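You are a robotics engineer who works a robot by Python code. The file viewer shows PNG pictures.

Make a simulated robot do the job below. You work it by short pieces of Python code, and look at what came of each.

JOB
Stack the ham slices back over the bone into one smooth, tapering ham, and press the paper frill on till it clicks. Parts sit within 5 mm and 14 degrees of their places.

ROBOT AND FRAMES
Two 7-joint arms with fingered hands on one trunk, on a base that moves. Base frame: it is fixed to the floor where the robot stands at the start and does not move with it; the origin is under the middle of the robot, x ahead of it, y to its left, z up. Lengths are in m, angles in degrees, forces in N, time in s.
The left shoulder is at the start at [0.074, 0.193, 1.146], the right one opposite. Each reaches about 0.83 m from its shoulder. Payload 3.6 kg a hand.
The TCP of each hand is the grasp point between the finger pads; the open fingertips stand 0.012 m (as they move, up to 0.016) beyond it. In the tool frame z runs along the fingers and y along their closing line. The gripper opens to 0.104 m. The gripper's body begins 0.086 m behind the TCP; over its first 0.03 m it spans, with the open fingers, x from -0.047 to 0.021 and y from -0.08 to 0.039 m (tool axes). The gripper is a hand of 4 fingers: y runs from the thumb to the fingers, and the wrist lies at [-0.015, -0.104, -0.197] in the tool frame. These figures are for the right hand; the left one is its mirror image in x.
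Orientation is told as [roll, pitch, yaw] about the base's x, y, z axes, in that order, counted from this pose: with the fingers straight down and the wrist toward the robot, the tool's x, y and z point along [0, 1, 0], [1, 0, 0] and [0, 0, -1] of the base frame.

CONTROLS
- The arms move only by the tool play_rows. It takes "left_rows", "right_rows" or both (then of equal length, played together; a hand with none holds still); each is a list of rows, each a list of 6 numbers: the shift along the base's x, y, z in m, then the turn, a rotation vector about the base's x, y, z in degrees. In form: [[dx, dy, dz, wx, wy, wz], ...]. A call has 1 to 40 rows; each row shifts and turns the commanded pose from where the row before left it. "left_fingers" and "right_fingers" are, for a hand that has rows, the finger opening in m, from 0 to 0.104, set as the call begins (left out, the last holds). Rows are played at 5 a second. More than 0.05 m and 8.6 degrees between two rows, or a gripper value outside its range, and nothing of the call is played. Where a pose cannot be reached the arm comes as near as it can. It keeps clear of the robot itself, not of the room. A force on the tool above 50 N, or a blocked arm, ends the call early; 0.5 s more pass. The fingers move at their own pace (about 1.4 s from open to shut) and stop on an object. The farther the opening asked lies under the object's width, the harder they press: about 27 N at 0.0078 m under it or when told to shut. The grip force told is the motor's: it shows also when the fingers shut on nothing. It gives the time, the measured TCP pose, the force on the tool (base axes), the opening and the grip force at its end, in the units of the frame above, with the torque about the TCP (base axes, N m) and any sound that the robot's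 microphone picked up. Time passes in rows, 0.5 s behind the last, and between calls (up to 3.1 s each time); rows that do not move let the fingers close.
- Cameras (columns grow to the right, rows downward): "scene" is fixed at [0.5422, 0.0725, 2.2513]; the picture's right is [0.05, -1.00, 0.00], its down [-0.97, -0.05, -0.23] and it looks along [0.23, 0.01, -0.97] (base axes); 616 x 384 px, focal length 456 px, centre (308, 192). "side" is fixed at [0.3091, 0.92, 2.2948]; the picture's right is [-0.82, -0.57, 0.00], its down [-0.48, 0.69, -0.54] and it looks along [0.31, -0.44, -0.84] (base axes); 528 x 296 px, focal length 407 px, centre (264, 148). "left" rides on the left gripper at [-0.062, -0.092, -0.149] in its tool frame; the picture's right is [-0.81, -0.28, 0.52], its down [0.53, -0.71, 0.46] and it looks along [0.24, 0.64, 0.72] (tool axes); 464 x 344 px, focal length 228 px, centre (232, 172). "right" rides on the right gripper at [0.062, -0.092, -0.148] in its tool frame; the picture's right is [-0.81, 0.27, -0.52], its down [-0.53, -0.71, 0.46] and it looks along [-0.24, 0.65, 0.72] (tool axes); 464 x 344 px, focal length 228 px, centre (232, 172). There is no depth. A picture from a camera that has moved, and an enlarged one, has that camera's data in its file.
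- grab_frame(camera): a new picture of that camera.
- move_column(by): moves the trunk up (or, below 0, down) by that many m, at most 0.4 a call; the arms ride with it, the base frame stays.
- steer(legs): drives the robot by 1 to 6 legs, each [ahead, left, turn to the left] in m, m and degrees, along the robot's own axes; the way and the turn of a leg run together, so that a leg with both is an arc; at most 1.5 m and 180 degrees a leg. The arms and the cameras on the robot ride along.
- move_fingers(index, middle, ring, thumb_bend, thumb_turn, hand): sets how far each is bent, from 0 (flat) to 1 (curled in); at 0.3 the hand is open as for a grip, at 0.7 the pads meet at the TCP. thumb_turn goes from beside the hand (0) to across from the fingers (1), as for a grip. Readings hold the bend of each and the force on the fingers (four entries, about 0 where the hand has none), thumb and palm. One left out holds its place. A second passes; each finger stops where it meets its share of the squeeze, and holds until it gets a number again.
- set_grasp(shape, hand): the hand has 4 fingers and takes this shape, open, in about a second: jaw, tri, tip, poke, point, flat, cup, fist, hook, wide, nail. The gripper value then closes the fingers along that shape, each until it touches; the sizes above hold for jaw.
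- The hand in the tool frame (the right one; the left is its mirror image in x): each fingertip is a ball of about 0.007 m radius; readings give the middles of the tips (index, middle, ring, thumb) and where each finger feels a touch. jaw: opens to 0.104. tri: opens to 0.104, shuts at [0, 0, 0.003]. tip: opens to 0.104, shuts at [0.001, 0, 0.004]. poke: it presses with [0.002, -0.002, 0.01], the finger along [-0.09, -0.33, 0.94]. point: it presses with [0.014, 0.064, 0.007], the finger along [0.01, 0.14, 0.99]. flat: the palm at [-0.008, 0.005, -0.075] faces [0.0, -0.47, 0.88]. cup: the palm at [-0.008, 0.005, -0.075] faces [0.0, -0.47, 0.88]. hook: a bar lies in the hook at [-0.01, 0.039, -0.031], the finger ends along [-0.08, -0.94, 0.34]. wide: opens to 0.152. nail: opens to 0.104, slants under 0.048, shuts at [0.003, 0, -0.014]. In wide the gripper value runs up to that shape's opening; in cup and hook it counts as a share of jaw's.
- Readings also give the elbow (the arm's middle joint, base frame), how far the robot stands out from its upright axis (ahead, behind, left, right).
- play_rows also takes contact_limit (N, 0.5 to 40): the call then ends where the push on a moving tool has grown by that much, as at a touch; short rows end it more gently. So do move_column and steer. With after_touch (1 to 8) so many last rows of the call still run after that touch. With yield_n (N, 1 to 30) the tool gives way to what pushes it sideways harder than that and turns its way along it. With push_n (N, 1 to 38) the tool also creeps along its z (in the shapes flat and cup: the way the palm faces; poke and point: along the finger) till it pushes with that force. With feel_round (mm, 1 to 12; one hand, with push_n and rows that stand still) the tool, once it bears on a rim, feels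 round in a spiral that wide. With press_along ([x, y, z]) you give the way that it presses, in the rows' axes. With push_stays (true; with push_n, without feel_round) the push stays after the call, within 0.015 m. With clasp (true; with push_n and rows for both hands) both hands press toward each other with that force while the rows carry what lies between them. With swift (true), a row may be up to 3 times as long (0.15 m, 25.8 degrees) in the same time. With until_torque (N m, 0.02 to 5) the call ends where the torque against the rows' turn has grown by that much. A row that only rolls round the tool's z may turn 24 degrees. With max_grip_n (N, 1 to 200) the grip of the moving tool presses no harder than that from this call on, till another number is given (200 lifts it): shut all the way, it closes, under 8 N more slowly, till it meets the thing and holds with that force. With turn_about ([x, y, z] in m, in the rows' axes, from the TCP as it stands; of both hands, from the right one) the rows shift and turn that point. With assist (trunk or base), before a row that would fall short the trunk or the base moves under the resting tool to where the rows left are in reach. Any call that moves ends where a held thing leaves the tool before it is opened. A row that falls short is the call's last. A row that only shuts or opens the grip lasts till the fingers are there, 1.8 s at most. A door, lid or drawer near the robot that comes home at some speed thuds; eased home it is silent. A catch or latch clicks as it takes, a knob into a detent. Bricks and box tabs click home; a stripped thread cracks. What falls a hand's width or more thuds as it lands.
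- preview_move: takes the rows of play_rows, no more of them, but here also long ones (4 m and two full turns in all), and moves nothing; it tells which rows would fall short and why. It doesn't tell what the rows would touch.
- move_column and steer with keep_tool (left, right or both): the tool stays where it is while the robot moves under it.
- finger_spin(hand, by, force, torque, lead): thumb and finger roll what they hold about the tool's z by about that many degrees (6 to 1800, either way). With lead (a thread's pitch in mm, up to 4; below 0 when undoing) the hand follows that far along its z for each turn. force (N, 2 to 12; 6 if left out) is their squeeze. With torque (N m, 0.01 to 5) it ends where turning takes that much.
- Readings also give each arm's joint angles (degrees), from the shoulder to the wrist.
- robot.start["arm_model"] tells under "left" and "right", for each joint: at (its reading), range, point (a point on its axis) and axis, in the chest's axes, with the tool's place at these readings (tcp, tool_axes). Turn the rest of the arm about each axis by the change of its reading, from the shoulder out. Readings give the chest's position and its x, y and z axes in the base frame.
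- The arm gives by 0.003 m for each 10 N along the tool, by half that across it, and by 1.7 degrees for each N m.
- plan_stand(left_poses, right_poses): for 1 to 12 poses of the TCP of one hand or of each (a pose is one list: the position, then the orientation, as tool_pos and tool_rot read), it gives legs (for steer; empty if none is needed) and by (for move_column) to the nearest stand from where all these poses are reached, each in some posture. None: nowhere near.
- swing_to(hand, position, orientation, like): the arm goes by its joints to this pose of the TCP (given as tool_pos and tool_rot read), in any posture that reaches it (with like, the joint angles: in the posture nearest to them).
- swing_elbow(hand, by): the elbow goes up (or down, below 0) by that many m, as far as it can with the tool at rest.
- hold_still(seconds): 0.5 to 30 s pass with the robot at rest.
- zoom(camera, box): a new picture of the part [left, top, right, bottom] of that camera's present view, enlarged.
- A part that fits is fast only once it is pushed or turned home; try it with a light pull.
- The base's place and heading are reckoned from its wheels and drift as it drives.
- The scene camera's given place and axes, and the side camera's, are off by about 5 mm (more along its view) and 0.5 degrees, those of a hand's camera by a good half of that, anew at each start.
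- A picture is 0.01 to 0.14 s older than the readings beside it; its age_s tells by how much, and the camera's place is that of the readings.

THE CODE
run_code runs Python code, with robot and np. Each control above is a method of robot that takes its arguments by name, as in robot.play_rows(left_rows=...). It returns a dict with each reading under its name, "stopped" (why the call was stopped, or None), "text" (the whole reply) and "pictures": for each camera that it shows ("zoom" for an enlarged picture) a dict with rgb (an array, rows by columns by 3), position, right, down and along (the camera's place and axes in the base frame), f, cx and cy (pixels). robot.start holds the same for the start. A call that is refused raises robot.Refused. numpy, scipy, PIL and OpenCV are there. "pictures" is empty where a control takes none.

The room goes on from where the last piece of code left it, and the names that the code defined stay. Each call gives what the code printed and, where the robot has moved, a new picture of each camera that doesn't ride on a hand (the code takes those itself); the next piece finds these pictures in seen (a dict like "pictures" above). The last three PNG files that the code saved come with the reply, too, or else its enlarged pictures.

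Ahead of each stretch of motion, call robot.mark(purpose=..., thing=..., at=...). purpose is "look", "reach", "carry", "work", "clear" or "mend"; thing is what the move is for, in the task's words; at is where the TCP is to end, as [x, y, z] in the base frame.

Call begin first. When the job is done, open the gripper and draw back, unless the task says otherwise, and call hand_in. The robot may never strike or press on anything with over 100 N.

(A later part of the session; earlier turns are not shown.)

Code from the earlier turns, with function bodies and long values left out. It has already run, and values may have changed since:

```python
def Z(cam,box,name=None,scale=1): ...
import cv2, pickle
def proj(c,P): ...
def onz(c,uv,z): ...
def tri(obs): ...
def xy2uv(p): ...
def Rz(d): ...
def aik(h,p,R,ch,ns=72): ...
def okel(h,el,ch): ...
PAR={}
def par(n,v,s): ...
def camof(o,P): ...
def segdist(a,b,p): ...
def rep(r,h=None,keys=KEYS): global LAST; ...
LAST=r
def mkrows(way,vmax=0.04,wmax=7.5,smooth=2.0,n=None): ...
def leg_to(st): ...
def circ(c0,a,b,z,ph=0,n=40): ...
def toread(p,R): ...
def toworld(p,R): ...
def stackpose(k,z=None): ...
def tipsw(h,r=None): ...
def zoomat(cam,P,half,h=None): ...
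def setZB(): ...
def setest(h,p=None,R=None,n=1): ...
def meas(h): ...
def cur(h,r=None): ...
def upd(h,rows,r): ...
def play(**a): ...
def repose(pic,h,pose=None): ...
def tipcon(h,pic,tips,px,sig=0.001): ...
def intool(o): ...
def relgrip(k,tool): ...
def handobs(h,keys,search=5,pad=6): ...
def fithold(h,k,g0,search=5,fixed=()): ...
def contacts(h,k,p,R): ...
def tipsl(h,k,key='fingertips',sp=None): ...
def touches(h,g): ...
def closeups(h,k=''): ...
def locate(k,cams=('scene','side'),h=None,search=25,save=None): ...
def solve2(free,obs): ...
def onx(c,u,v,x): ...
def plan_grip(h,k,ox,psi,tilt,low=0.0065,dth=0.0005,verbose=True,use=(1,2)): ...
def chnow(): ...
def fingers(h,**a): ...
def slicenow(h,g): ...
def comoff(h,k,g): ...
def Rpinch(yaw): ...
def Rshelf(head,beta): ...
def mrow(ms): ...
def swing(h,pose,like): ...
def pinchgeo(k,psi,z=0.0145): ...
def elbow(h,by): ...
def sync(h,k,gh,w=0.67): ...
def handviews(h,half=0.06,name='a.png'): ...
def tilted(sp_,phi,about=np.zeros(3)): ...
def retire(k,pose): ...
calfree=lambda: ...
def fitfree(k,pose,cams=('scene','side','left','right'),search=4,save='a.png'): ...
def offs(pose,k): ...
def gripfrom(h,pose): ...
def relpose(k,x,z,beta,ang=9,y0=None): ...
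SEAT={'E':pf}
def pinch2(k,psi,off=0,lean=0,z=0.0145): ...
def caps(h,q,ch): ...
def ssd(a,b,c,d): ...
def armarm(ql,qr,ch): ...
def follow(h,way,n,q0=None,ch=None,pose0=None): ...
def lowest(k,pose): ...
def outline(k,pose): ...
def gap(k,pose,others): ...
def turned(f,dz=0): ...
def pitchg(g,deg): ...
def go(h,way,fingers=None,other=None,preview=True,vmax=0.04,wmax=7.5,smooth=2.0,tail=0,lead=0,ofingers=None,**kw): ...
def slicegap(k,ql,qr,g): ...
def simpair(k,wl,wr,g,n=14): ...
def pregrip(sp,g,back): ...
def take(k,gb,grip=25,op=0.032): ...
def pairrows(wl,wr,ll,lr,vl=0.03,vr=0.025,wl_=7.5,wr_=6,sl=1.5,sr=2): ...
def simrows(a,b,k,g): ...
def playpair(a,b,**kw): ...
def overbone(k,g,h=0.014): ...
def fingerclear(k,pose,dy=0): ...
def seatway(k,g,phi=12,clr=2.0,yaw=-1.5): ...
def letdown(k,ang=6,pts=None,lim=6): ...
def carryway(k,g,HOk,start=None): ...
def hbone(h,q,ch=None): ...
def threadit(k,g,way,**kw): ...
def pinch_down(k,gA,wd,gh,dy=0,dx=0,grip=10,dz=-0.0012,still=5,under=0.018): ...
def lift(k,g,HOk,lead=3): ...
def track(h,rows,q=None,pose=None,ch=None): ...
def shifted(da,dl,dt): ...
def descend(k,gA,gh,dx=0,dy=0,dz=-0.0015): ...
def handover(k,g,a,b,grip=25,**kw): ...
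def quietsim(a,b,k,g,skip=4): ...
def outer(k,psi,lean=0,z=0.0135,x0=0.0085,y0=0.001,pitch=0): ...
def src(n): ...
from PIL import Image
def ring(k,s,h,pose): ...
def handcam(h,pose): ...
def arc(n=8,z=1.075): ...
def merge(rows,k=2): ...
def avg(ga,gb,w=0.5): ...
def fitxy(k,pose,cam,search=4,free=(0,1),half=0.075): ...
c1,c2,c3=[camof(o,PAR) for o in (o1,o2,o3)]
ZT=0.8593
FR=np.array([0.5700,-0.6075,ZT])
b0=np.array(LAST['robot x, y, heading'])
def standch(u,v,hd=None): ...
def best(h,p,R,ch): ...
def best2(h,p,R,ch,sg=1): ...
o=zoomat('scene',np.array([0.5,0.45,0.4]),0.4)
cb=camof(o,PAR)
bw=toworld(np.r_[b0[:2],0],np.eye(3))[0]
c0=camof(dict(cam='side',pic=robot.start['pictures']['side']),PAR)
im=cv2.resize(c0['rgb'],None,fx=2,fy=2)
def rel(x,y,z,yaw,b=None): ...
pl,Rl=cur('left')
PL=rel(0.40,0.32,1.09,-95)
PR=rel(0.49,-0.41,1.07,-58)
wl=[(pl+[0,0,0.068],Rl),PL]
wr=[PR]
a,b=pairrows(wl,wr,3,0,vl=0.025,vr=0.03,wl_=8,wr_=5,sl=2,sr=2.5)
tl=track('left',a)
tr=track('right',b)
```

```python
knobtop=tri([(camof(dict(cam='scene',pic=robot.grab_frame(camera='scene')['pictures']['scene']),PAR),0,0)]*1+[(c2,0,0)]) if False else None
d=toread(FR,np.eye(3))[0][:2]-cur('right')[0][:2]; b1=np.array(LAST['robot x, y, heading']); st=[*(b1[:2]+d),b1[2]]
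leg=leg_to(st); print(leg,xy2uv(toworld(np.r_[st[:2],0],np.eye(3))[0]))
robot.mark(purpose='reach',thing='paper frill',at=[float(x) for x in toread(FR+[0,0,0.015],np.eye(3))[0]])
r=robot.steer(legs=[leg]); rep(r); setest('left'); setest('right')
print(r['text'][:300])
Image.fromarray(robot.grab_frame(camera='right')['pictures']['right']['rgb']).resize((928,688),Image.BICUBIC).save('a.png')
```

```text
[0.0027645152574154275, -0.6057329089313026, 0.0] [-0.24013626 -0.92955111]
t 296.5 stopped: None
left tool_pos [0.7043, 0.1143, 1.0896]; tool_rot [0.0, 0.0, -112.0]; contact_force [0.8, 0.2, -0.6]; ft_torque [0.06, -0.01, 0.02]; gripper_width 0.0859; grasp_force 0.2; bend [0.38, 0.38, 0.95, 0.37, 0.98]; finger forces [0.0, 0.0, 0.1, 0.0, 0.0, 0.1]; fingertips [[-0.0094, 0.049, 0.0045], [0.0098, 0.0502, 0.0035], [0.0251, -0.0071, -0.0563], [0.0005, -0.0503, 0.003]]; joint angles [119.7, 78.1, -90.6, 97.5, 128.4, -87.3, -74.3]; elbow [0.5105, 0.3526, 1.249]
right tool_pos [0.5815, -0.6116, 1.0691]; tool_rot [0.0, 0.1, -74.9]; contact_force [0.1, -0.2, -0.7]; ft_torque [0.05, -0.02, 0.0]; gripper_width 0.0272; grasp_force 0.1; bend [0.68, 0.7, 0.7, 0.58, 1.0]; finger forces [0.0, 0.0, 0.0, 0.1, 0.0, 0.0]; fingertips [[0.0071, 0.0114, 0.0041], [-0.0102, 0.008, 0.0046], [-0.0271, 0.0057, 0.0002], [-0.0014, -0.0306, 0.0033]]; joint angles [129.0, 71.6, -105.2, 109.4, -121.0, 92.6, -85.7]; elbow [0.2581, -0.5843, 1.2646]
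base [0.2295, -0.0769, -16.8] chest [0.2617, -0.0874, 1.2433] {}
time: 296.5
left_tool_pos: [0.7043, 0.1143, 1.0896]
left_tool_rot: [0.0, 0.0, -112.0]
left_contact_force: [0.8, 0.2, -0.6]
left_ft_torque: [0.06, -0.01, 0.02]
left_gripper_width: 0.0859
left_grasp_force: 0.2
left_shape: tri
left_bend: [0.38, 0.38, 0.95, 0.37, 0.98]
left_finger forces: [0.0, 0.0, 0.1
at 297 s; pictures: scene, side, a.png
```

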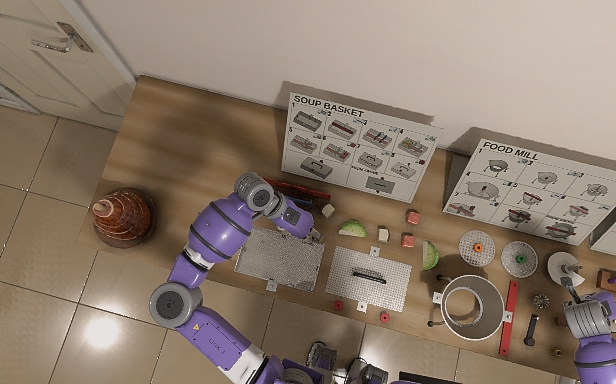

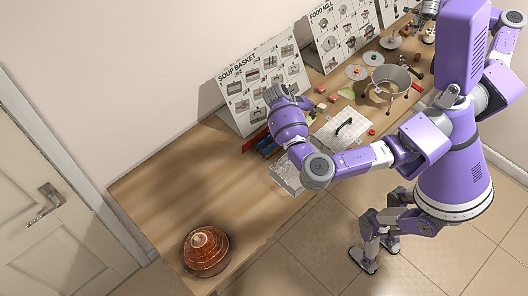

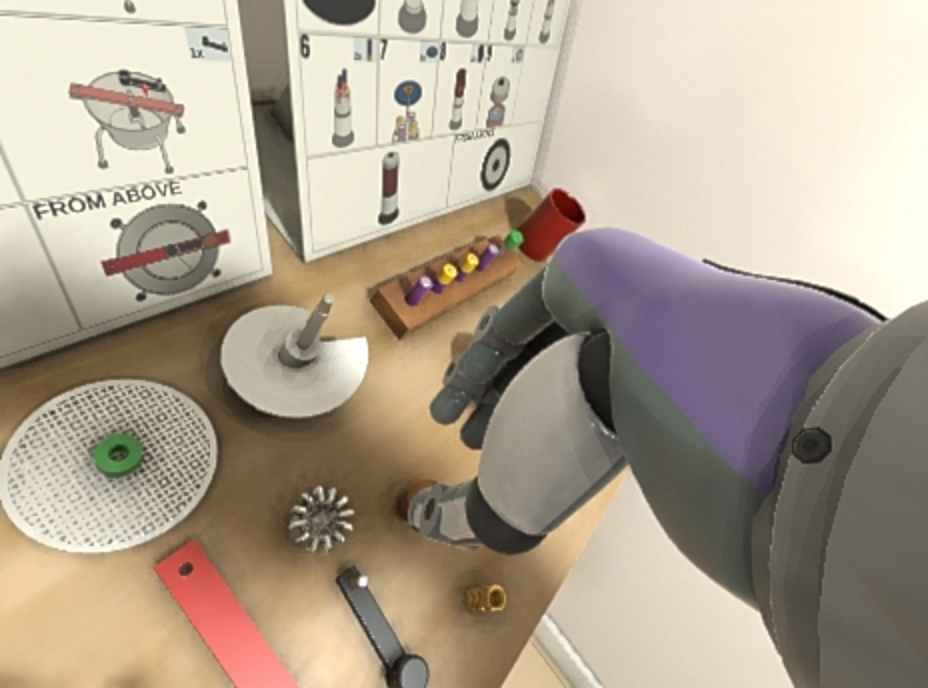

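```python
r=robot.set_grasp(shape='tri',hand='right'); rep(r,'right'); upd('right',[],r); upd('left',[],r)
STAND='s2'; par('s2',PAR['s1'],[.012,.012,.02])
def hz(h,P,half):
    """zoom of a hand camera, in the READING frame (no drift)"""
    mk=lambda pic:camof(dict(cam=h,pic=repose(pic,h),Rt=cur(h)[1]),PAR)
    c=mk(robot.grab_frame(camera=h)['pictures'][h]); q=proj(c,P)[0]; s=half*c['f']/((P-c['position'])@c['along']); H_,W_=c['rgb'].shape[:2]
    box=[int(max(0,q[0]-s*W_/H_)),int(max(0,q[1]-s)),int(min(W_,q[0]+s*W_/H_)),int(min(H_,q[1]+s))]
    return mk(Z(h,box))
def show(c,rings=(),name='a.png',sc=2):
    im=cv2.resize(c['rgb'],None,fx=sc,fy=sc,interpolation=cv2.INTER_CUBIC)
    for W,col in rings:
        for q in proj(c,W)*sc: cv2.circle(im,(int(round(q[0]-.5)),int(round(q[1]-.5))),1,col,-1)
    Image.fromarray(im).save(name)
def frillrings(p,R=np.eye(3)):
    return [(circ(np.zeros(3),rr,rr,z)@R.T+p,col) for rr,z,col in ((.0135,0,(0,255,0)),(.0135,.029,(255,0,0)),(.021,.036,(0,0,255)))]
Fr=toread(FR,np.eye(3))[0]; print(Fr)
ca=hz('right',Fr+[0,0,0.02],0.045); show(ca,frillrings(Fr))
```

```text
t 297.4 stopped: None
right tool_pos [0.5797, -0.6093, 1.0698]; tool_rot [0.0, 0.0, -74.9]; contact_force [-0.8, -0.3, 0.8]; ft_torque [0.01, 0.0, -0.03]; gripper_width 0.0986; grasp_force 0.0; bend [0.32, 0.32, 0.93, 0.33, 0.97]; finger forces [0.1, 0.0, 0.0, 0.0, 0.0, 0.0]; fingertips [[0.0085, 0.0562, 0.0039], [-0.0085, 0.0574, 0.0041], [-0.0248, -0.0092, -0.0523], [-0.0005, -0.0572, 0.0014]]; joint angles [129.0, 71.6, -105.2, 109.4, -121.0, 92.6, -85.7]; elbow [0.2581, -0.5843, 1.2646]
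base [0.2296, -0.0766, -16.8] chest [0.2622, -0.0859, 1.2426] {}
[ 0.5811092  -0.60414526  0.8593    ]
at 297 s; pictures: scene, side, a.png
```

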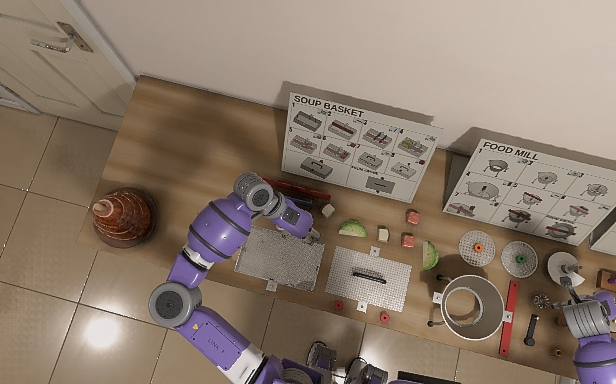

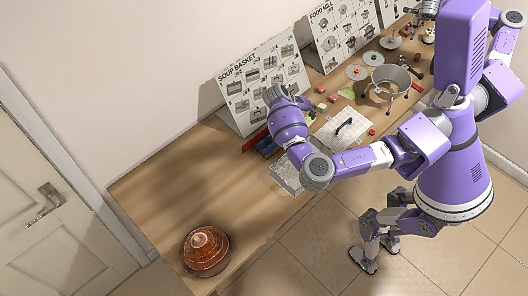

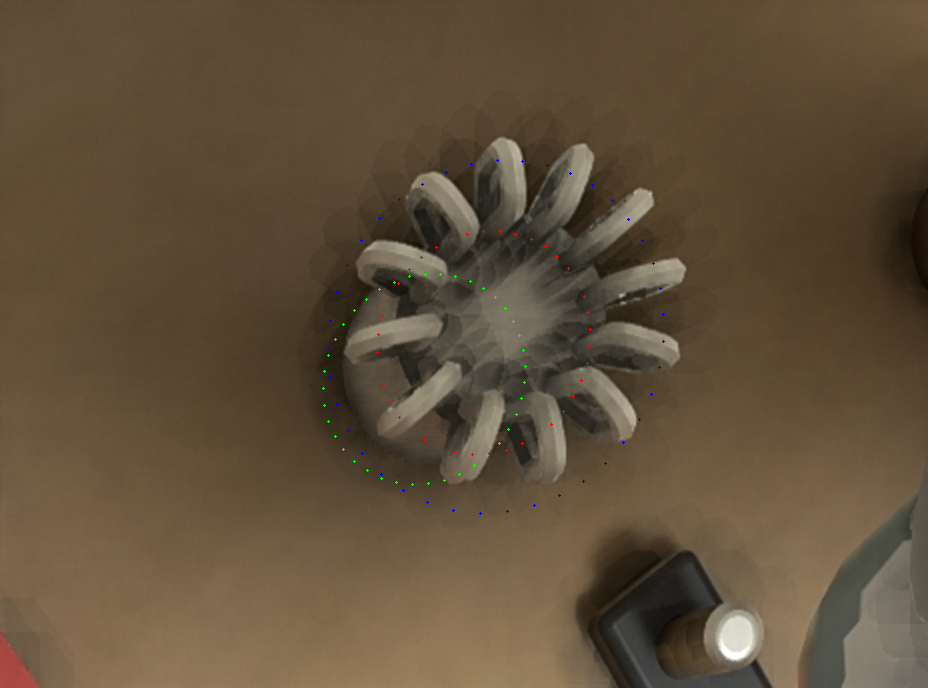

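```python
f1=onz(ca,[520.8/2,309.3/2],ZT+0.037)[0]; f2=onz(ca,[444/2,359/2],ZT)[0]; print(f1,f2)
Fr=np.r_[(f1[:2]+f2[:2])/2,ZT]
pin=onz(ca,[735/2,636/2],0.8886)[0]; print('pin rel',pin-Fr)
Rg=Rpinch(-75); off=Fr-FR
way=[(Fr+[0,0,0.12],Rg),(Fr+[0,0,0.066],Rg)]
rows=mkrows([cur('right')]+way+[(Fr+[0,0,0.015],Rg)],0.025,6,2); tr=track('right',rows)
mill=np.vstack([circ(np.array([0.54,-0.362]),.093,.093,0.99,n=60),[[0.522,-0.467,1.0],[0.535,-0.48,0.988],[0.507,-0.477,0.988]]])+off
shaft=np.array([[0.67,-0.691,z] for z in (0.88,0.92,0.96)])+off
for q,m,p,R in tr[::2]+tr[-1:]: print(q.round(0),round(m),p.round(3),[min((round(float(segdist(c[1],c[2],X))-c[3],3),c[0]) for c in caps('right',q,chnow())) for X in (mill,shaft)])
r=go('right',way,fingers=0.060,vmax=0.025,smooth=2,max_grip_n=25)
cb=hz('right',Fr+[0,0,0.02],0.045); show(cb,frillrings(Fr))
Image.fromarray(robot.grab_frame(camera='right')['pictures']['right']['rgb']).resize((928,688),Image.BICUBIC).save('b.png')
```

```text
[ 0.58119673 -0.60722908  0.8963    ] [ 0.58093639 -0.60728955  0.8593    ]
pin rel [-0.04883248  0.00918311  0.0293    ]
[ 131.   71. -108.  109. -121.   91.  -85.] 24 [ 0.581 -0.61   1.063] [(0.111, 'thumb'), (0.146, 'fing')]
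[ 127.   71. -112.  110. -124.   87.  -80.] 28 [ 0.581 -0.609  1.021] [(0.091, 'thumb'), (0.121, 'fing')]
[ 121.   70. -114.  108. -129.   82.  -75.] 33 [ 0.581 -0.607  0.972] [(0.078, 'thumb'), (0.103, 'fing')]
[ 114.   67. -115.  106. -133.   77.  -71.] 31 [ 0.581 -0.607  0.923] [(0.061, 'wrist'), (0.095, 'fing')]
[ 107.   65. -115.  102. -137.   73.  -68.] 27 [ 0.581 -0.607  0.881] [(0.029, 'fore'), (0.092, 'fing')]
[ 106.   65. -114.  101. -137.   72.  -67.] 27 [ 0.581 -0.607  0.874] [(0.024, 'fore'), (0.093, 'fing')]
t 299.5 stopped: None
right tool_pos [0.5806, -0.6061, 0.9253]; tool_rot [0.0, 0.0, -74.9]; contact_force [-0.6, -0.6, 0.7]; ft_torque [0.01, -0.03, 0.03]; gripper_width 0.0614; grasp_force 0.1; bend [0.47, 0.46, 0.95, 0.46, 1.0]; finger forces [0.0, 0.0, 0.1, 0.0, 0.1, 0.1]; fingertips [[0.0089, 0.0373, 0.0039], [-0.0088, 0.0379, 0.0034], [-0.0254, -0.0075, -0.0547], [0.0, -0.0382, 0.0028]]; joint angles [111.8, 67.9, -112.3, 105.7, -133.4, 77.3, -71.8]; elbow [0.2824, -0.5867, 1.2279]
base [0.2296, -0.0766, -16.8] chest [0.2622, -0.0869, 1.2455] {"right joints allow a turn about the tool's z of": [280.0, -70.0]}
8 rows; reading off target mm [-0.5  1.2  0. ] deg [0.  0.  0.1] arm-bone 1.03
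at 300 s; pictures: scene, side, a.png, b.png
```

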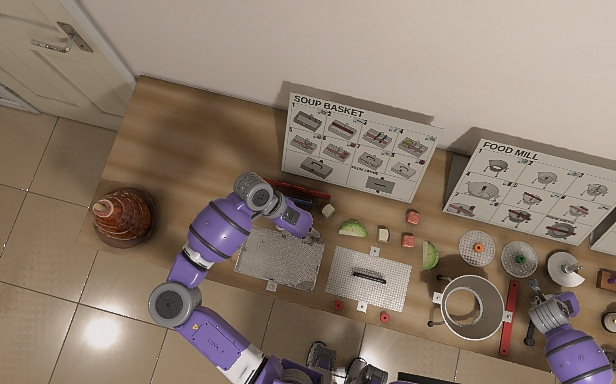

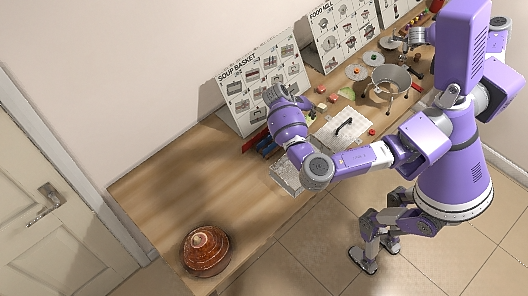

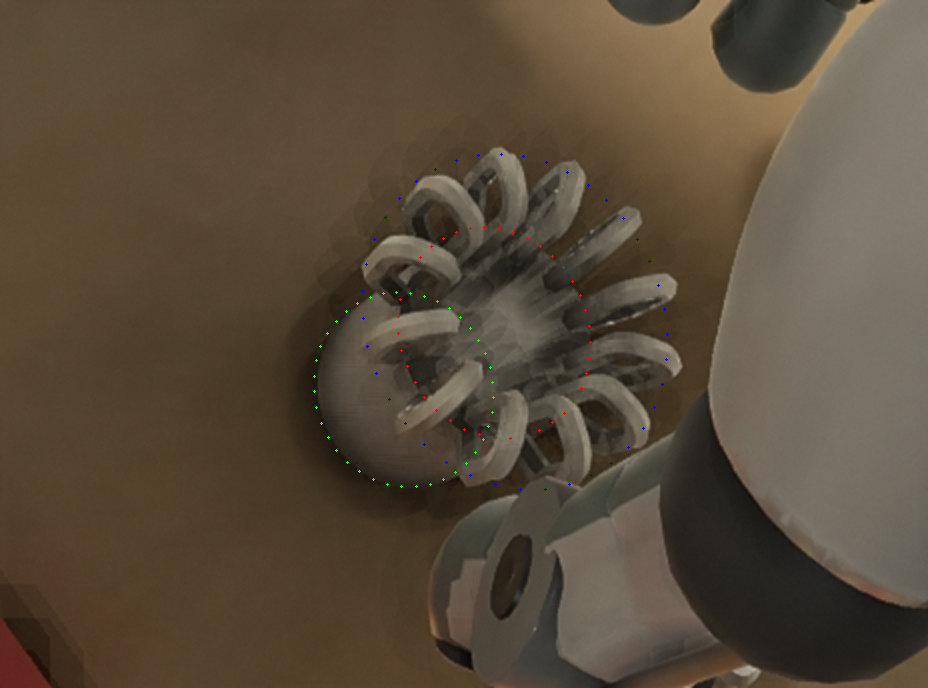

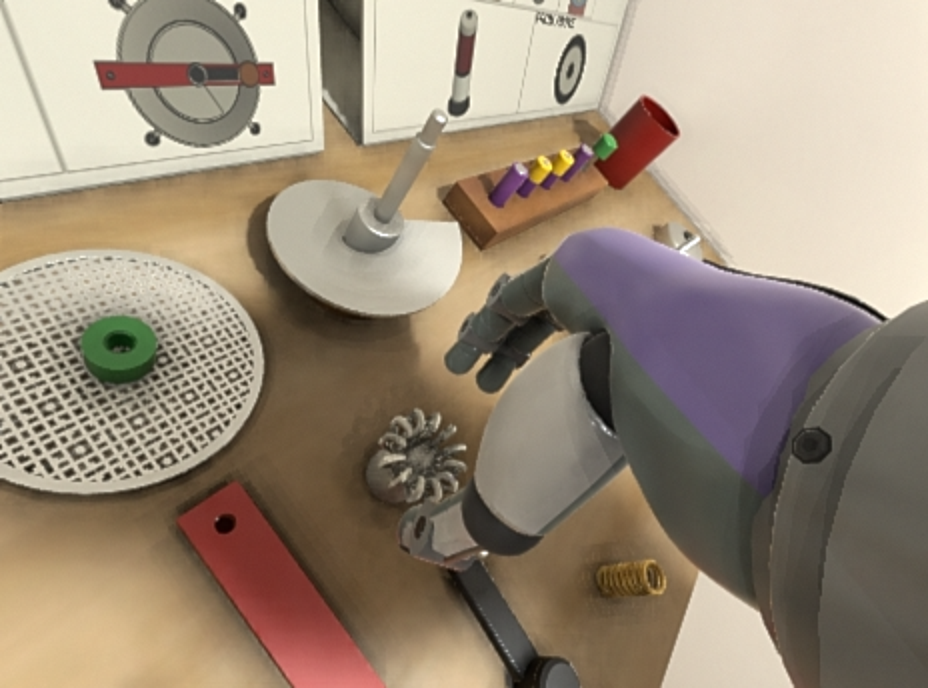

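```python
q0=proj(cb,Fr)[0]; Fr2=onz(cb,q0+[1.5,-0.5],ZT)[0]; print(Fr2-Fr)
r=go('right',[(Fr2+[0,0,0.0168],Rg)],fingers=0.055,vmax=0.012,smooth=2)
print((tipsw('right')-toworld(Fr2,np.eye(3))[0]).round(4))
cb2=hz('right',Fr2+[0,0,0.02],0.045); show(cb2,frillrings(Fr2),'b.png')
if np.linalg.norm(r['right_contact_force'])<2.5 and max(r['right_finger forces'])<1:
    r=play(right_rows=[[0]*6]*9,right_fingers=0.01,max_grip_n=10)
    cb3=hz('right',Fr2+[0,0,0.02],0.045); show(cb3,frillrings(Fr2),'a.png')
```

```text
[-0.00024801 -0.00041219  0.        ]
t 301.2 stopped: None
right tool_pos [0.5817, -0.6076, 0.8755]; tool_rot [0.0, 0.0, -74.9]; contact_force [0.0, 0.4, 0.6]; ft_torque [0.03, -0.01, 0.0]; gripper_width 0.0544; grasp_force 0.1; bend [0.49, 0.49, 0.95, 0.5, 1.0]; finger forces [0.0, 0.0, 0.1, 0.0, 0.0, 0.0]; fingertips [[0.0094, 0.0349, 0.0044], [-0.0087, 0.0352, 0.0041], [-0.0254, -0.0075, -0.0547], [-0.0005, -0.035, 0.0029]]; joint angles [105.5, 64.9, -113.5, 101.3, -137.3, 72.2, -67.6]; elbow [0.2945, -0.5832, 1.2111]
base [0.2296, -0.0766, -16.8] chest [0.2622, -0.0869, 1.2455] {"right joints allow a turn about the tool's z of": [120.0, -60.0]}
7 rows; reading off target mm [ 0.9  0.1 -0.6] deg [0.  0.  0.1] arm-bone 1.03
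[[ 0.0181 -0.0314  0.0123]
 [ 0.0006 -0.0362  0.0126]
 [-0.0262  0.0009  0.0714]
 [-0.0091  0.0338  0.0138]]
t 304.0 stopped: None
right tool_pos [0.5817, -0.6076, 0.8754]; tool_rot [0.0, 0.0, -74.9]; contact_force [-0.1, 0.8, -0.5]; ft_torque [0.02, 0.01, 0.0]; gripper_width 0.0203; grasp_force 10.4; bend [0.63, 0.63, 1.0, 0.61, 1.0]; finger forces [5.0, 4.5, 0.1, 0.0, 9.0, 0.1]; fingertips [[0.0091, 0.0156, 0.0046], [-0.0095, 0.0162, 0.0039], [-0.0255, -0.0046, -0.0662], [-0.0003, -0.0187, 0.0016]]; joint angles [105.5, 64.9, -113.6, 101.3, -137.4, 72.1, -67.6]; elbow [0.2945, -0.5832, 1.2111]
base [0.2296, -0.0766, -16.8] chest [0.2622, -0.0869, 1.2455] {'left_mean force': [0.05, -0.01, 0.1], 'right_mean force': [0.0, 0.08, 0.29], 'right_touch': [[0.0071, 0.0126, 0.0026], [-0.0059, 0.0124, 0.0042], None, [0.0, -0.0138, 0.0009]], "right joints allow a turn about the tool's z of": [120.0, -60.0]}
at 304 s; pictures: scene, side, b.png, a.png
```

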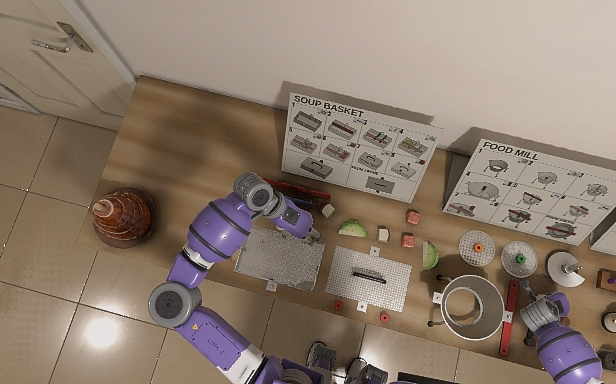

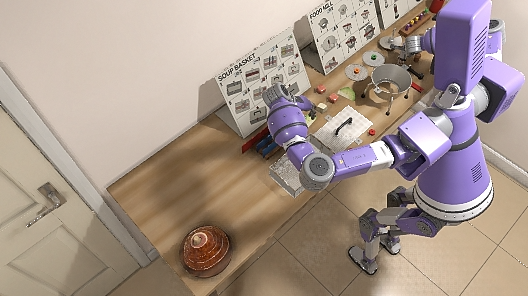

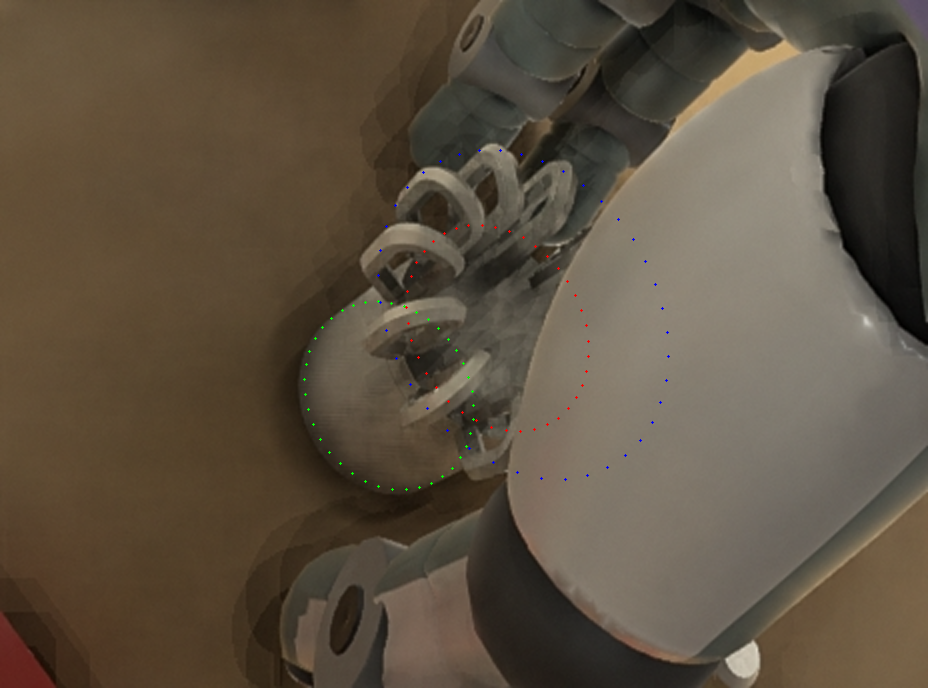

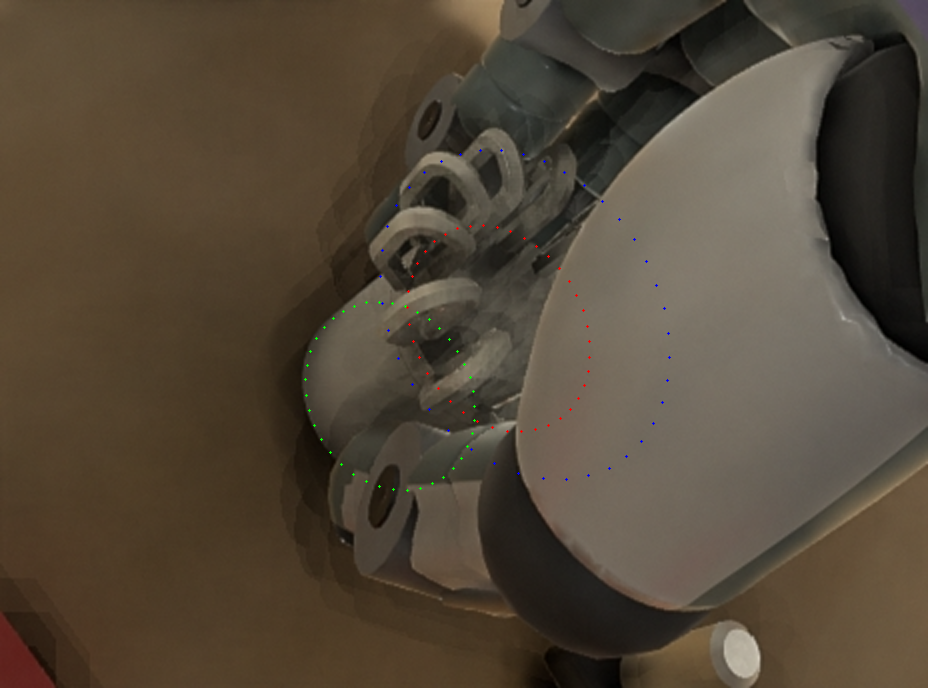

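```python
pr,Rr=cur('right'); gF0=(Rr.T@(Fr2-pr),Rr.T)   # frill base and axes in the tool frame
robot.mark(purpose='carry',thing='paper frill',at=[0.7531,0.6654,1.02])
PC=rel(0.45,-0.09,1.075,-10)
way=[(pr+[0,0,0.02],Rr),(pr+[0,0,0.175],Rr),((pr*0.7+PC[0]*0.3)*[1,1,0]+[0,0,1.072],Rpinch(-62)),PC]
rows=mkrows([cur('right')]+way,0.03,6,2.5); tr=track('right',rows); ql=LAST['left_joint angles']
for q,m,p,R in tr[::2]+tr[-1:]: print(q.round(0),round(m),p.round(3),min((round(float(segdist(c[1],c[2],mill))-c[3],3),c[0]) for c in caps('right',q,chnow())),round(np.linalg.norm(mill-(p-[0,0,0.017]),axis=1).min()-0.02,3),armarm(ql,q,chnow()))
print(robot.preview_move(right_rows=rows)['text'])
```

```text
[ 107.   65. -115.  102. -137.   73.  -67.] 27 [ 0.581 -0.608  0.881] (0.03, 'fore') 0.161 (np.float64(0.265), 'upper', 'upper')
[ 114.   67. -116.  106. -133.   77.  -71.] 31 [ 0.581 -0.608  0.924] (0.062, 'wrist') 0.135 (np.float64(0.265), 'upper', 'upper')
[ 122.   70. -114.  109. -128.   82.  -76.] 33 [ 0.581 -0.608  0.981] (0.081, 'thumb') 0.115 (np.float64(0.265), 'upper', 'upper')
[ 129.   71. -112.  111. -123.   88.  -81.] 27 [ 0.582 -0.604  1.034] (0.091, 'thumb') 0.112 (np.float64(0.265), 'upper', 'upper')
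[ 132.   69. -111.  116. -121.   91.  -81.] 24 [ 0.588 -0.565  1.06 ] (0.079, 'thumb') 0.09 (np.float64(0.265), 'upper', 'upper')
[ 130.   65. -106.  121. -119.   93.  -81.] 22 [ 0.598 -0.51   1.07 ] (0.069, 'thumb') 0.069 (np.float64(0.265), 'upper', 'upper')
[ 128.   60. -103.  126. -119.   93.  -80.] 18 [ 0.607 -0.453  1.073] (0.066, 'fing') 0.047 (np.float64(0.265), 'upper', 'upper')
[ 125.   54.  -99.  129. -119.   93.  -80.] 15 [ 0.617 -0.397  1.074] (0.068, 'fing') 0.049 (np.float64(0.265), 'upper', 'upper')
[ 123.   47.  -96.  129. -119.   93.  -80.] 15 [ 0.626 -0.341  1.074] (0.069, 'fing') 0.049 (np.float64(0.265), 'upper', 'upper')
[ 123.   41.  -96.  129. -118.   92.  -81.] 15 [ 0.633 -0.298  1.075] (0.067, 'fing') 0.049 (np.float64(0.263), 'fing', 'cam')
[ 123.   40.  -96.  129. -118.   91.  -81.] 15 [ 0.634 -0.293  1.075] (0.067, 'fing') 0.05 (np.float64(0.259), 'fing', 'cam')
every row is in reach
right fingertips at the last pose, as now bent (base frame): [[0.652, -0.292, 1.072], [0.644, -0.308, 1.072], [0.618, -0.313, 1.142], [0.618, -0.285, 1.074]]
at 304 s; pictures: scene, side
```

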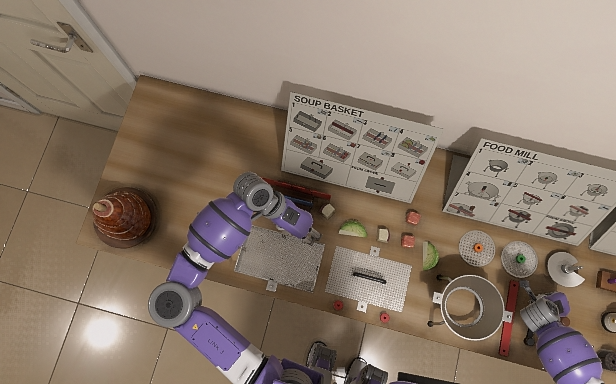

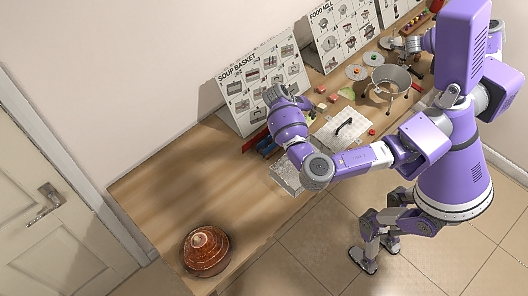

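```python
r=go('right',way,vmax=0.03,wmax=6,smooth=2.5)
def frillnow(g):
    p,R=cur('right'); return p+R@g[0],R@g[1]
Fn=frillnow(gF0)
cR=hz('right',Fn[0]+[0,0,0.02],0.04); show(cR,frillrings(*Fn),'a.png')
cL=hz('left',Fn[0]+[0,0,0.02],0.045); show(cL,frillrings(*Fn),'b.png')
Image.fromarray(robot.grab_frame(camera='left')['pictures']['left']['rgb']).resize((928,688),Image.BICUBIC).save('c.png')
```

```text
t 308.5 stopped: None
right tool_pos [0.6339, -0.2927, 1.0753]; tool_rot [0.1, 0.1, -26.6]; contact_force [-0.3, 0.8, -0.2]; ft_torque [0.01, 0.0, -0.02]; gripper_width 0.0203; grasp_force 9.5; bend [0.63, 0.63, 1.0, 0.61, 1.0]; finger forces [5.0, 4.5, 0.0, 0.1, 8.9, 0.0]; fingertips [[0.0091, 0.0156, 0.0046], [-0.0095, 0.0162, 0.0039], [-0.0255, -0.0046, -0.0662], [-0.0003, -0.0187, 0.0016]]; joint angles [125.2, 40.6, -96.3, 129.1, -116.8, 90.9, -81.5]; elbow [0.4121, -0.5217, 1.2878]
base [0.2296, -0.0766, -16.8] chest [0.264, -0.0859, 1.2412] {'right_touch': [[0.0068, 0.013, 0.0035], [-0.0062, 0.012, 0.0042], None, [-0.0003, -0.0127, 0.0014]], "right joints allow a turn about the tool's z of": [290.0, -60.0]}
20 rows; reading off target mm [-0.5  0.1  0.3] deg [0.13 0.04 0.2 ] arm-bone 0.906
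at 308 s; pictures: scene, side, a.png, b.png, c.png
```

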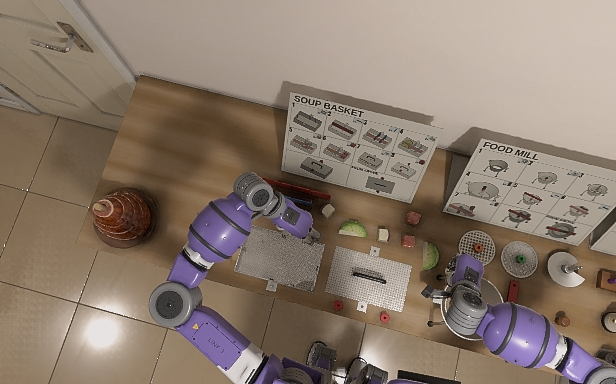

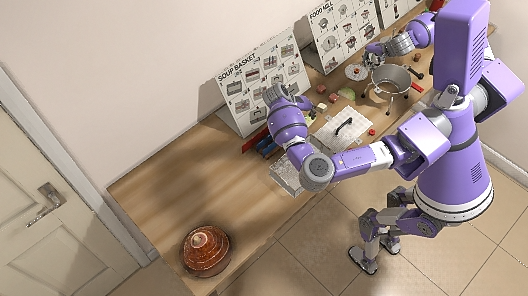

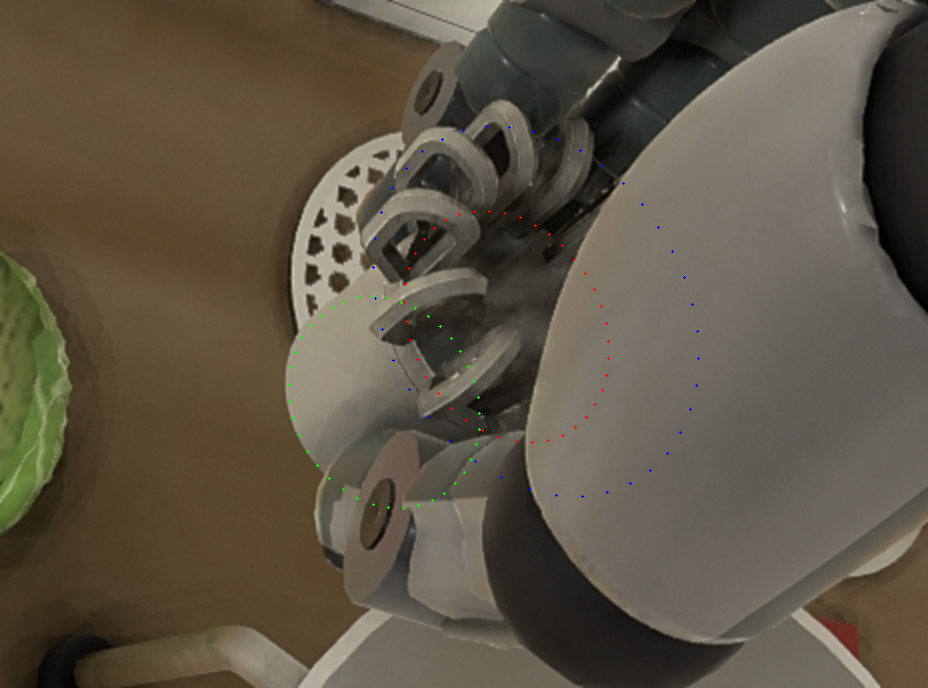

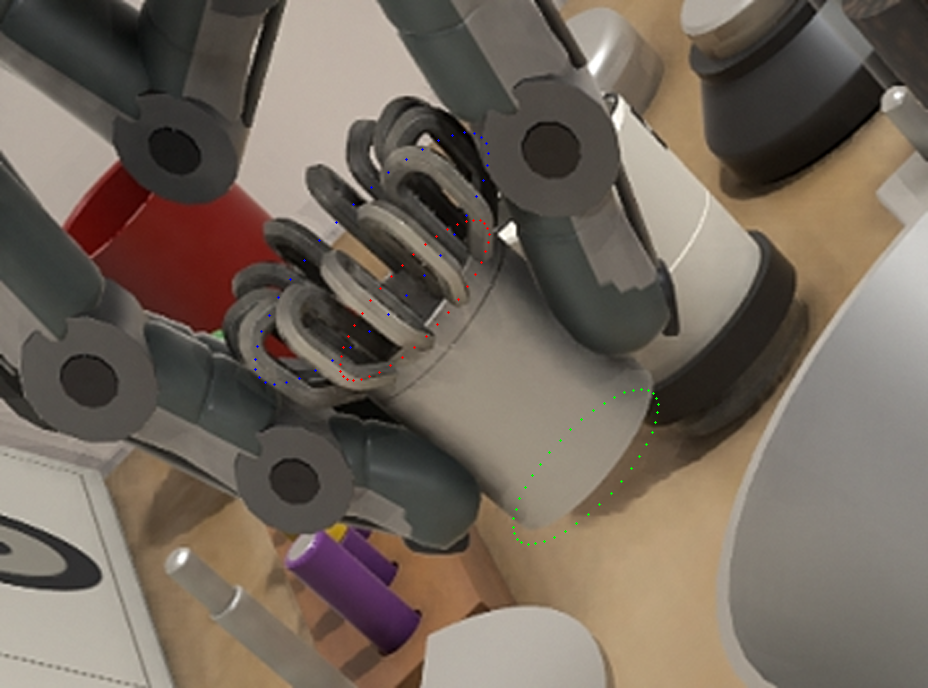

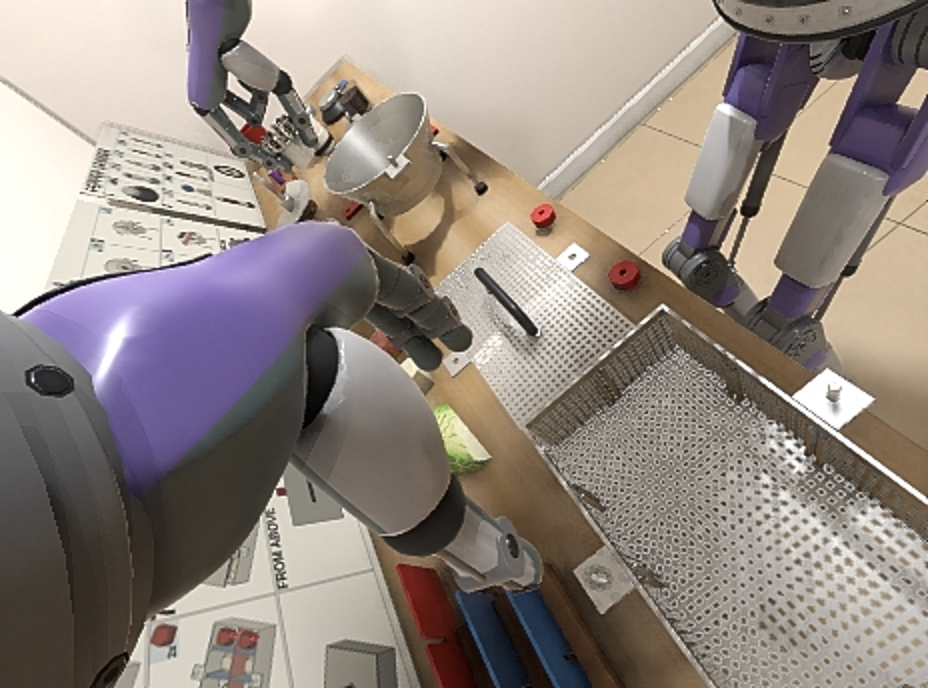

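```python
PAR['s2']=PAR['s1']+np.r_[-(Fr2-toread(FR,np.eye(3))[0])[:2],0]; print(PAR['s1'],PAR['s2'])
Br=toread(np.r_[PAR['O'][:2],0],np.eye(3))[0]; hd=5
st=[*(Br-Rz(hd)@[0.45,-0.025,0])[:2],hd]; leg=leg_to(st); print(leg,xy2uv(toworld(np.r_[st[:2],0],np.eye(3))[0]))
r=robot.steer(legs=[leg]); rep(r); setest('left'); setest('right')
STAND='s3'; par('s3',PAR['s2'],[.012,.012,.02])
Br=toread(np.r_[PAR['O'][:2],1.032],np.eye(3))[0]; print(Br,cur('right')[0])
Image.fromarray(robot.grab_frame(camera='right')['pictures']['right']['rgb']).resize((928,688),Image.BICUBIC).save('a.png')
Image.fromarray(robot.grab_frame(camera='left')['pictures']['left']['rgb']).resize((928,688),Image.BICUBIC).save('b.png')
```

```text
[-0.00215323 -0.00557433 -0.00811934] [-0.00186258 -0.00204808 -0.00811934]
[-0.001815462584928375, 0.737113312946472, 21.8] [-0.32574471 -0.20793427]
t 315.4 stopped: None
left tool_pos [0.672, 1.0127, 1.0903]; tool_rot [0.1, 0.1, -89.4]; contact_force [0.0, 0.4, 0.1]; ft_torque [0.02, -0.05, 0.0]; gripper_width 0.0859; grasp_force 0.0; bend [0.38, 0.38, 0.95, 0.37, 0.98]; finger forces [0.1, 0.0, 0.0, 0.0, 0.0, 0.0]; fingertips [[-0.0094, 0.049, 0.0045], [0.0098, 0.0502, 0.0035], [0.0251, -0.0071, -0.0563], [0.0005, -0.0503, 0.003]]; joint angles [120.4, 78.2, -90.7, 97.6, 128.5, -87.5, -74.1]; elbow [0.4012, 1.158, 1.2453]
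right tool_pos [0.7625, 0.6076, 1.0755]; tool_rot [0.0, 0.2, -4.1]; contact_force [0.2, -0.2, -0.2]; ft_torque [-0.01, -0.01, 0.01]; gripper_width 0.0199; grasp_force 9.9; bend [0.64, 0.64, 1.0, 0.62, 1.0]; finger forces [4.7, 3.7, 0.1, 0.0, 8.7, 0.1]; fingertips [[0.0104, 0.0147, 0.004], [-0.009, 0.0153, 0.0042], [-0.0252, -0.0042, -0.0662], [-0.0007, -0.0189, 0.0029]]; joint angles [125.2, 40.5, -96.3, 129.0, -116.9, 90.8, -81.4]; elbow [0.6464, 0.3158, 1.2869]
base [0.3078, 0.6534, 5.5] chest [0.3406, 0.656, 1.242] {'right_touch': [[0.0072, 0.0109, 0.0033], [-0.0077, 0.0111, 0.0038], None, [-0.001, -0.0144, 0.0011]]}
[0.75358507 0.66669473 1.032     ] [0.7625 0.6076 1.0755]
at 315 s; pictures: scene, side, a.png, b.png
```

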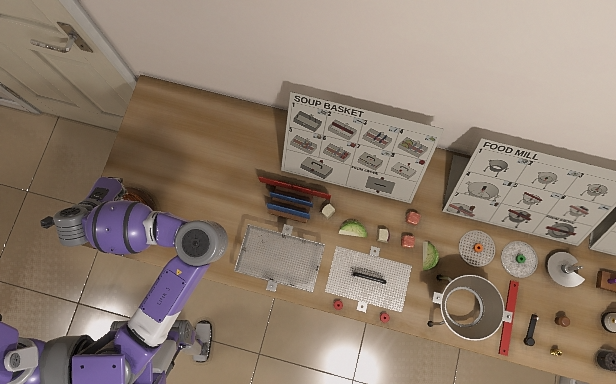

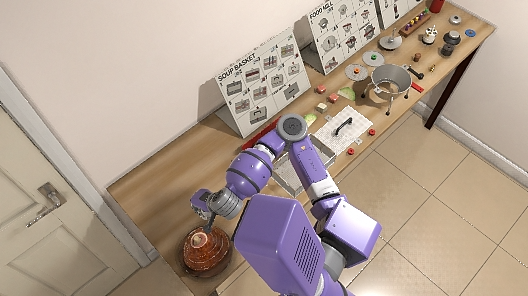

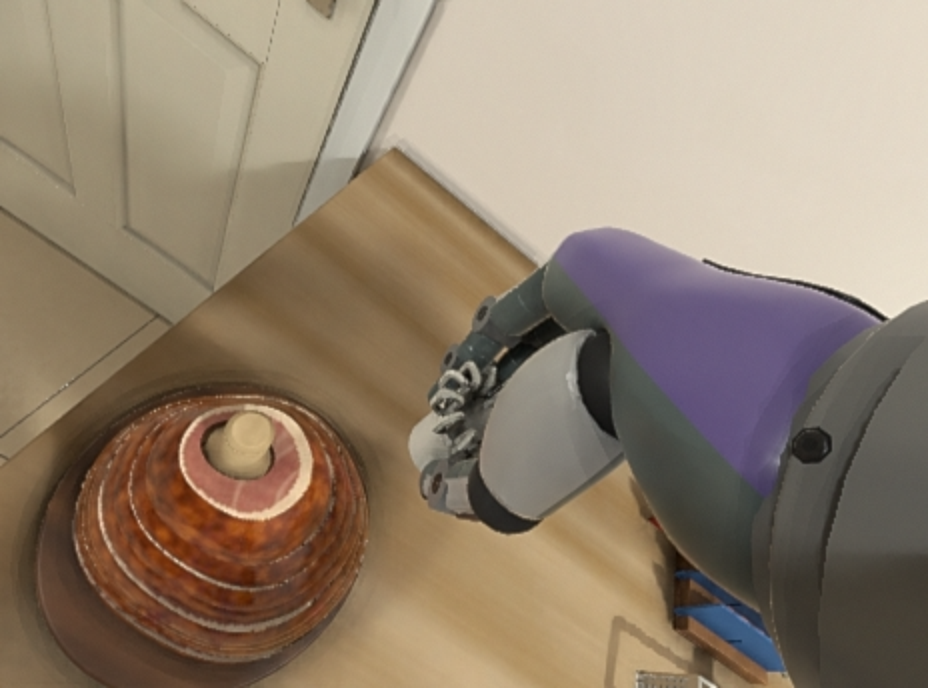

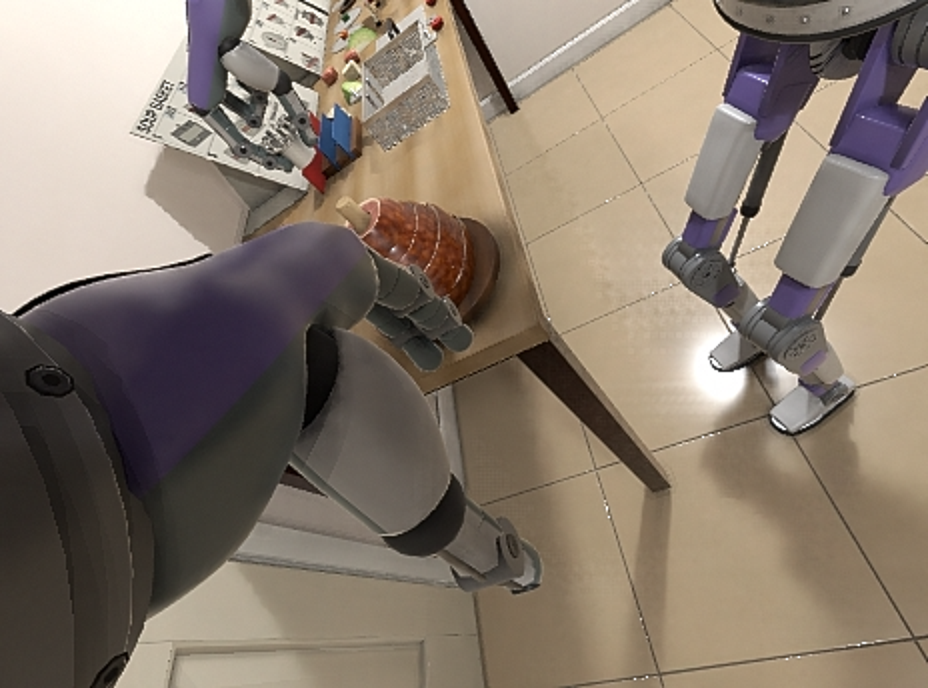

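```python
Fn=frillnow(gF0)
kr=lambda B:[(circ(B,.007,.007,B[2],n=24),(0,255,255)),(circ(B,.0093,.0093,B[2]-.004,n=24),(255,0,255))]
cR=hz('right',Fn[0]+[0,0,0.02],0.035); cL=hz('left',Fn[0]+[0,0,0.02],0.04)
kR=hz('right',Br-[0,0,0.012],0.035); kL=hz('left',Br-[0,0,0.012],0.04)
show(cR,frillrings(*Fn),'t1.png'); show(cL,frillrings(*Fn),'t2.png'); show(kR,kr(Br),'t3.png'); show(kL,kr(Br),'t4.png')
A_=lambda n:np.array(Image.open(n))
Image.fromarray(np.hstack([A_('t1.png'),A_('t2.png')])).save('a.png'); Image.fromarray(np.hstack([A_('t3.png'),A_('t4.png')])).save('b.png')
Image.fromarray(cb2['rgb']).save('t5.png')
```

```text
at 315 s; pictures: a.png, b.png, t5.png
```

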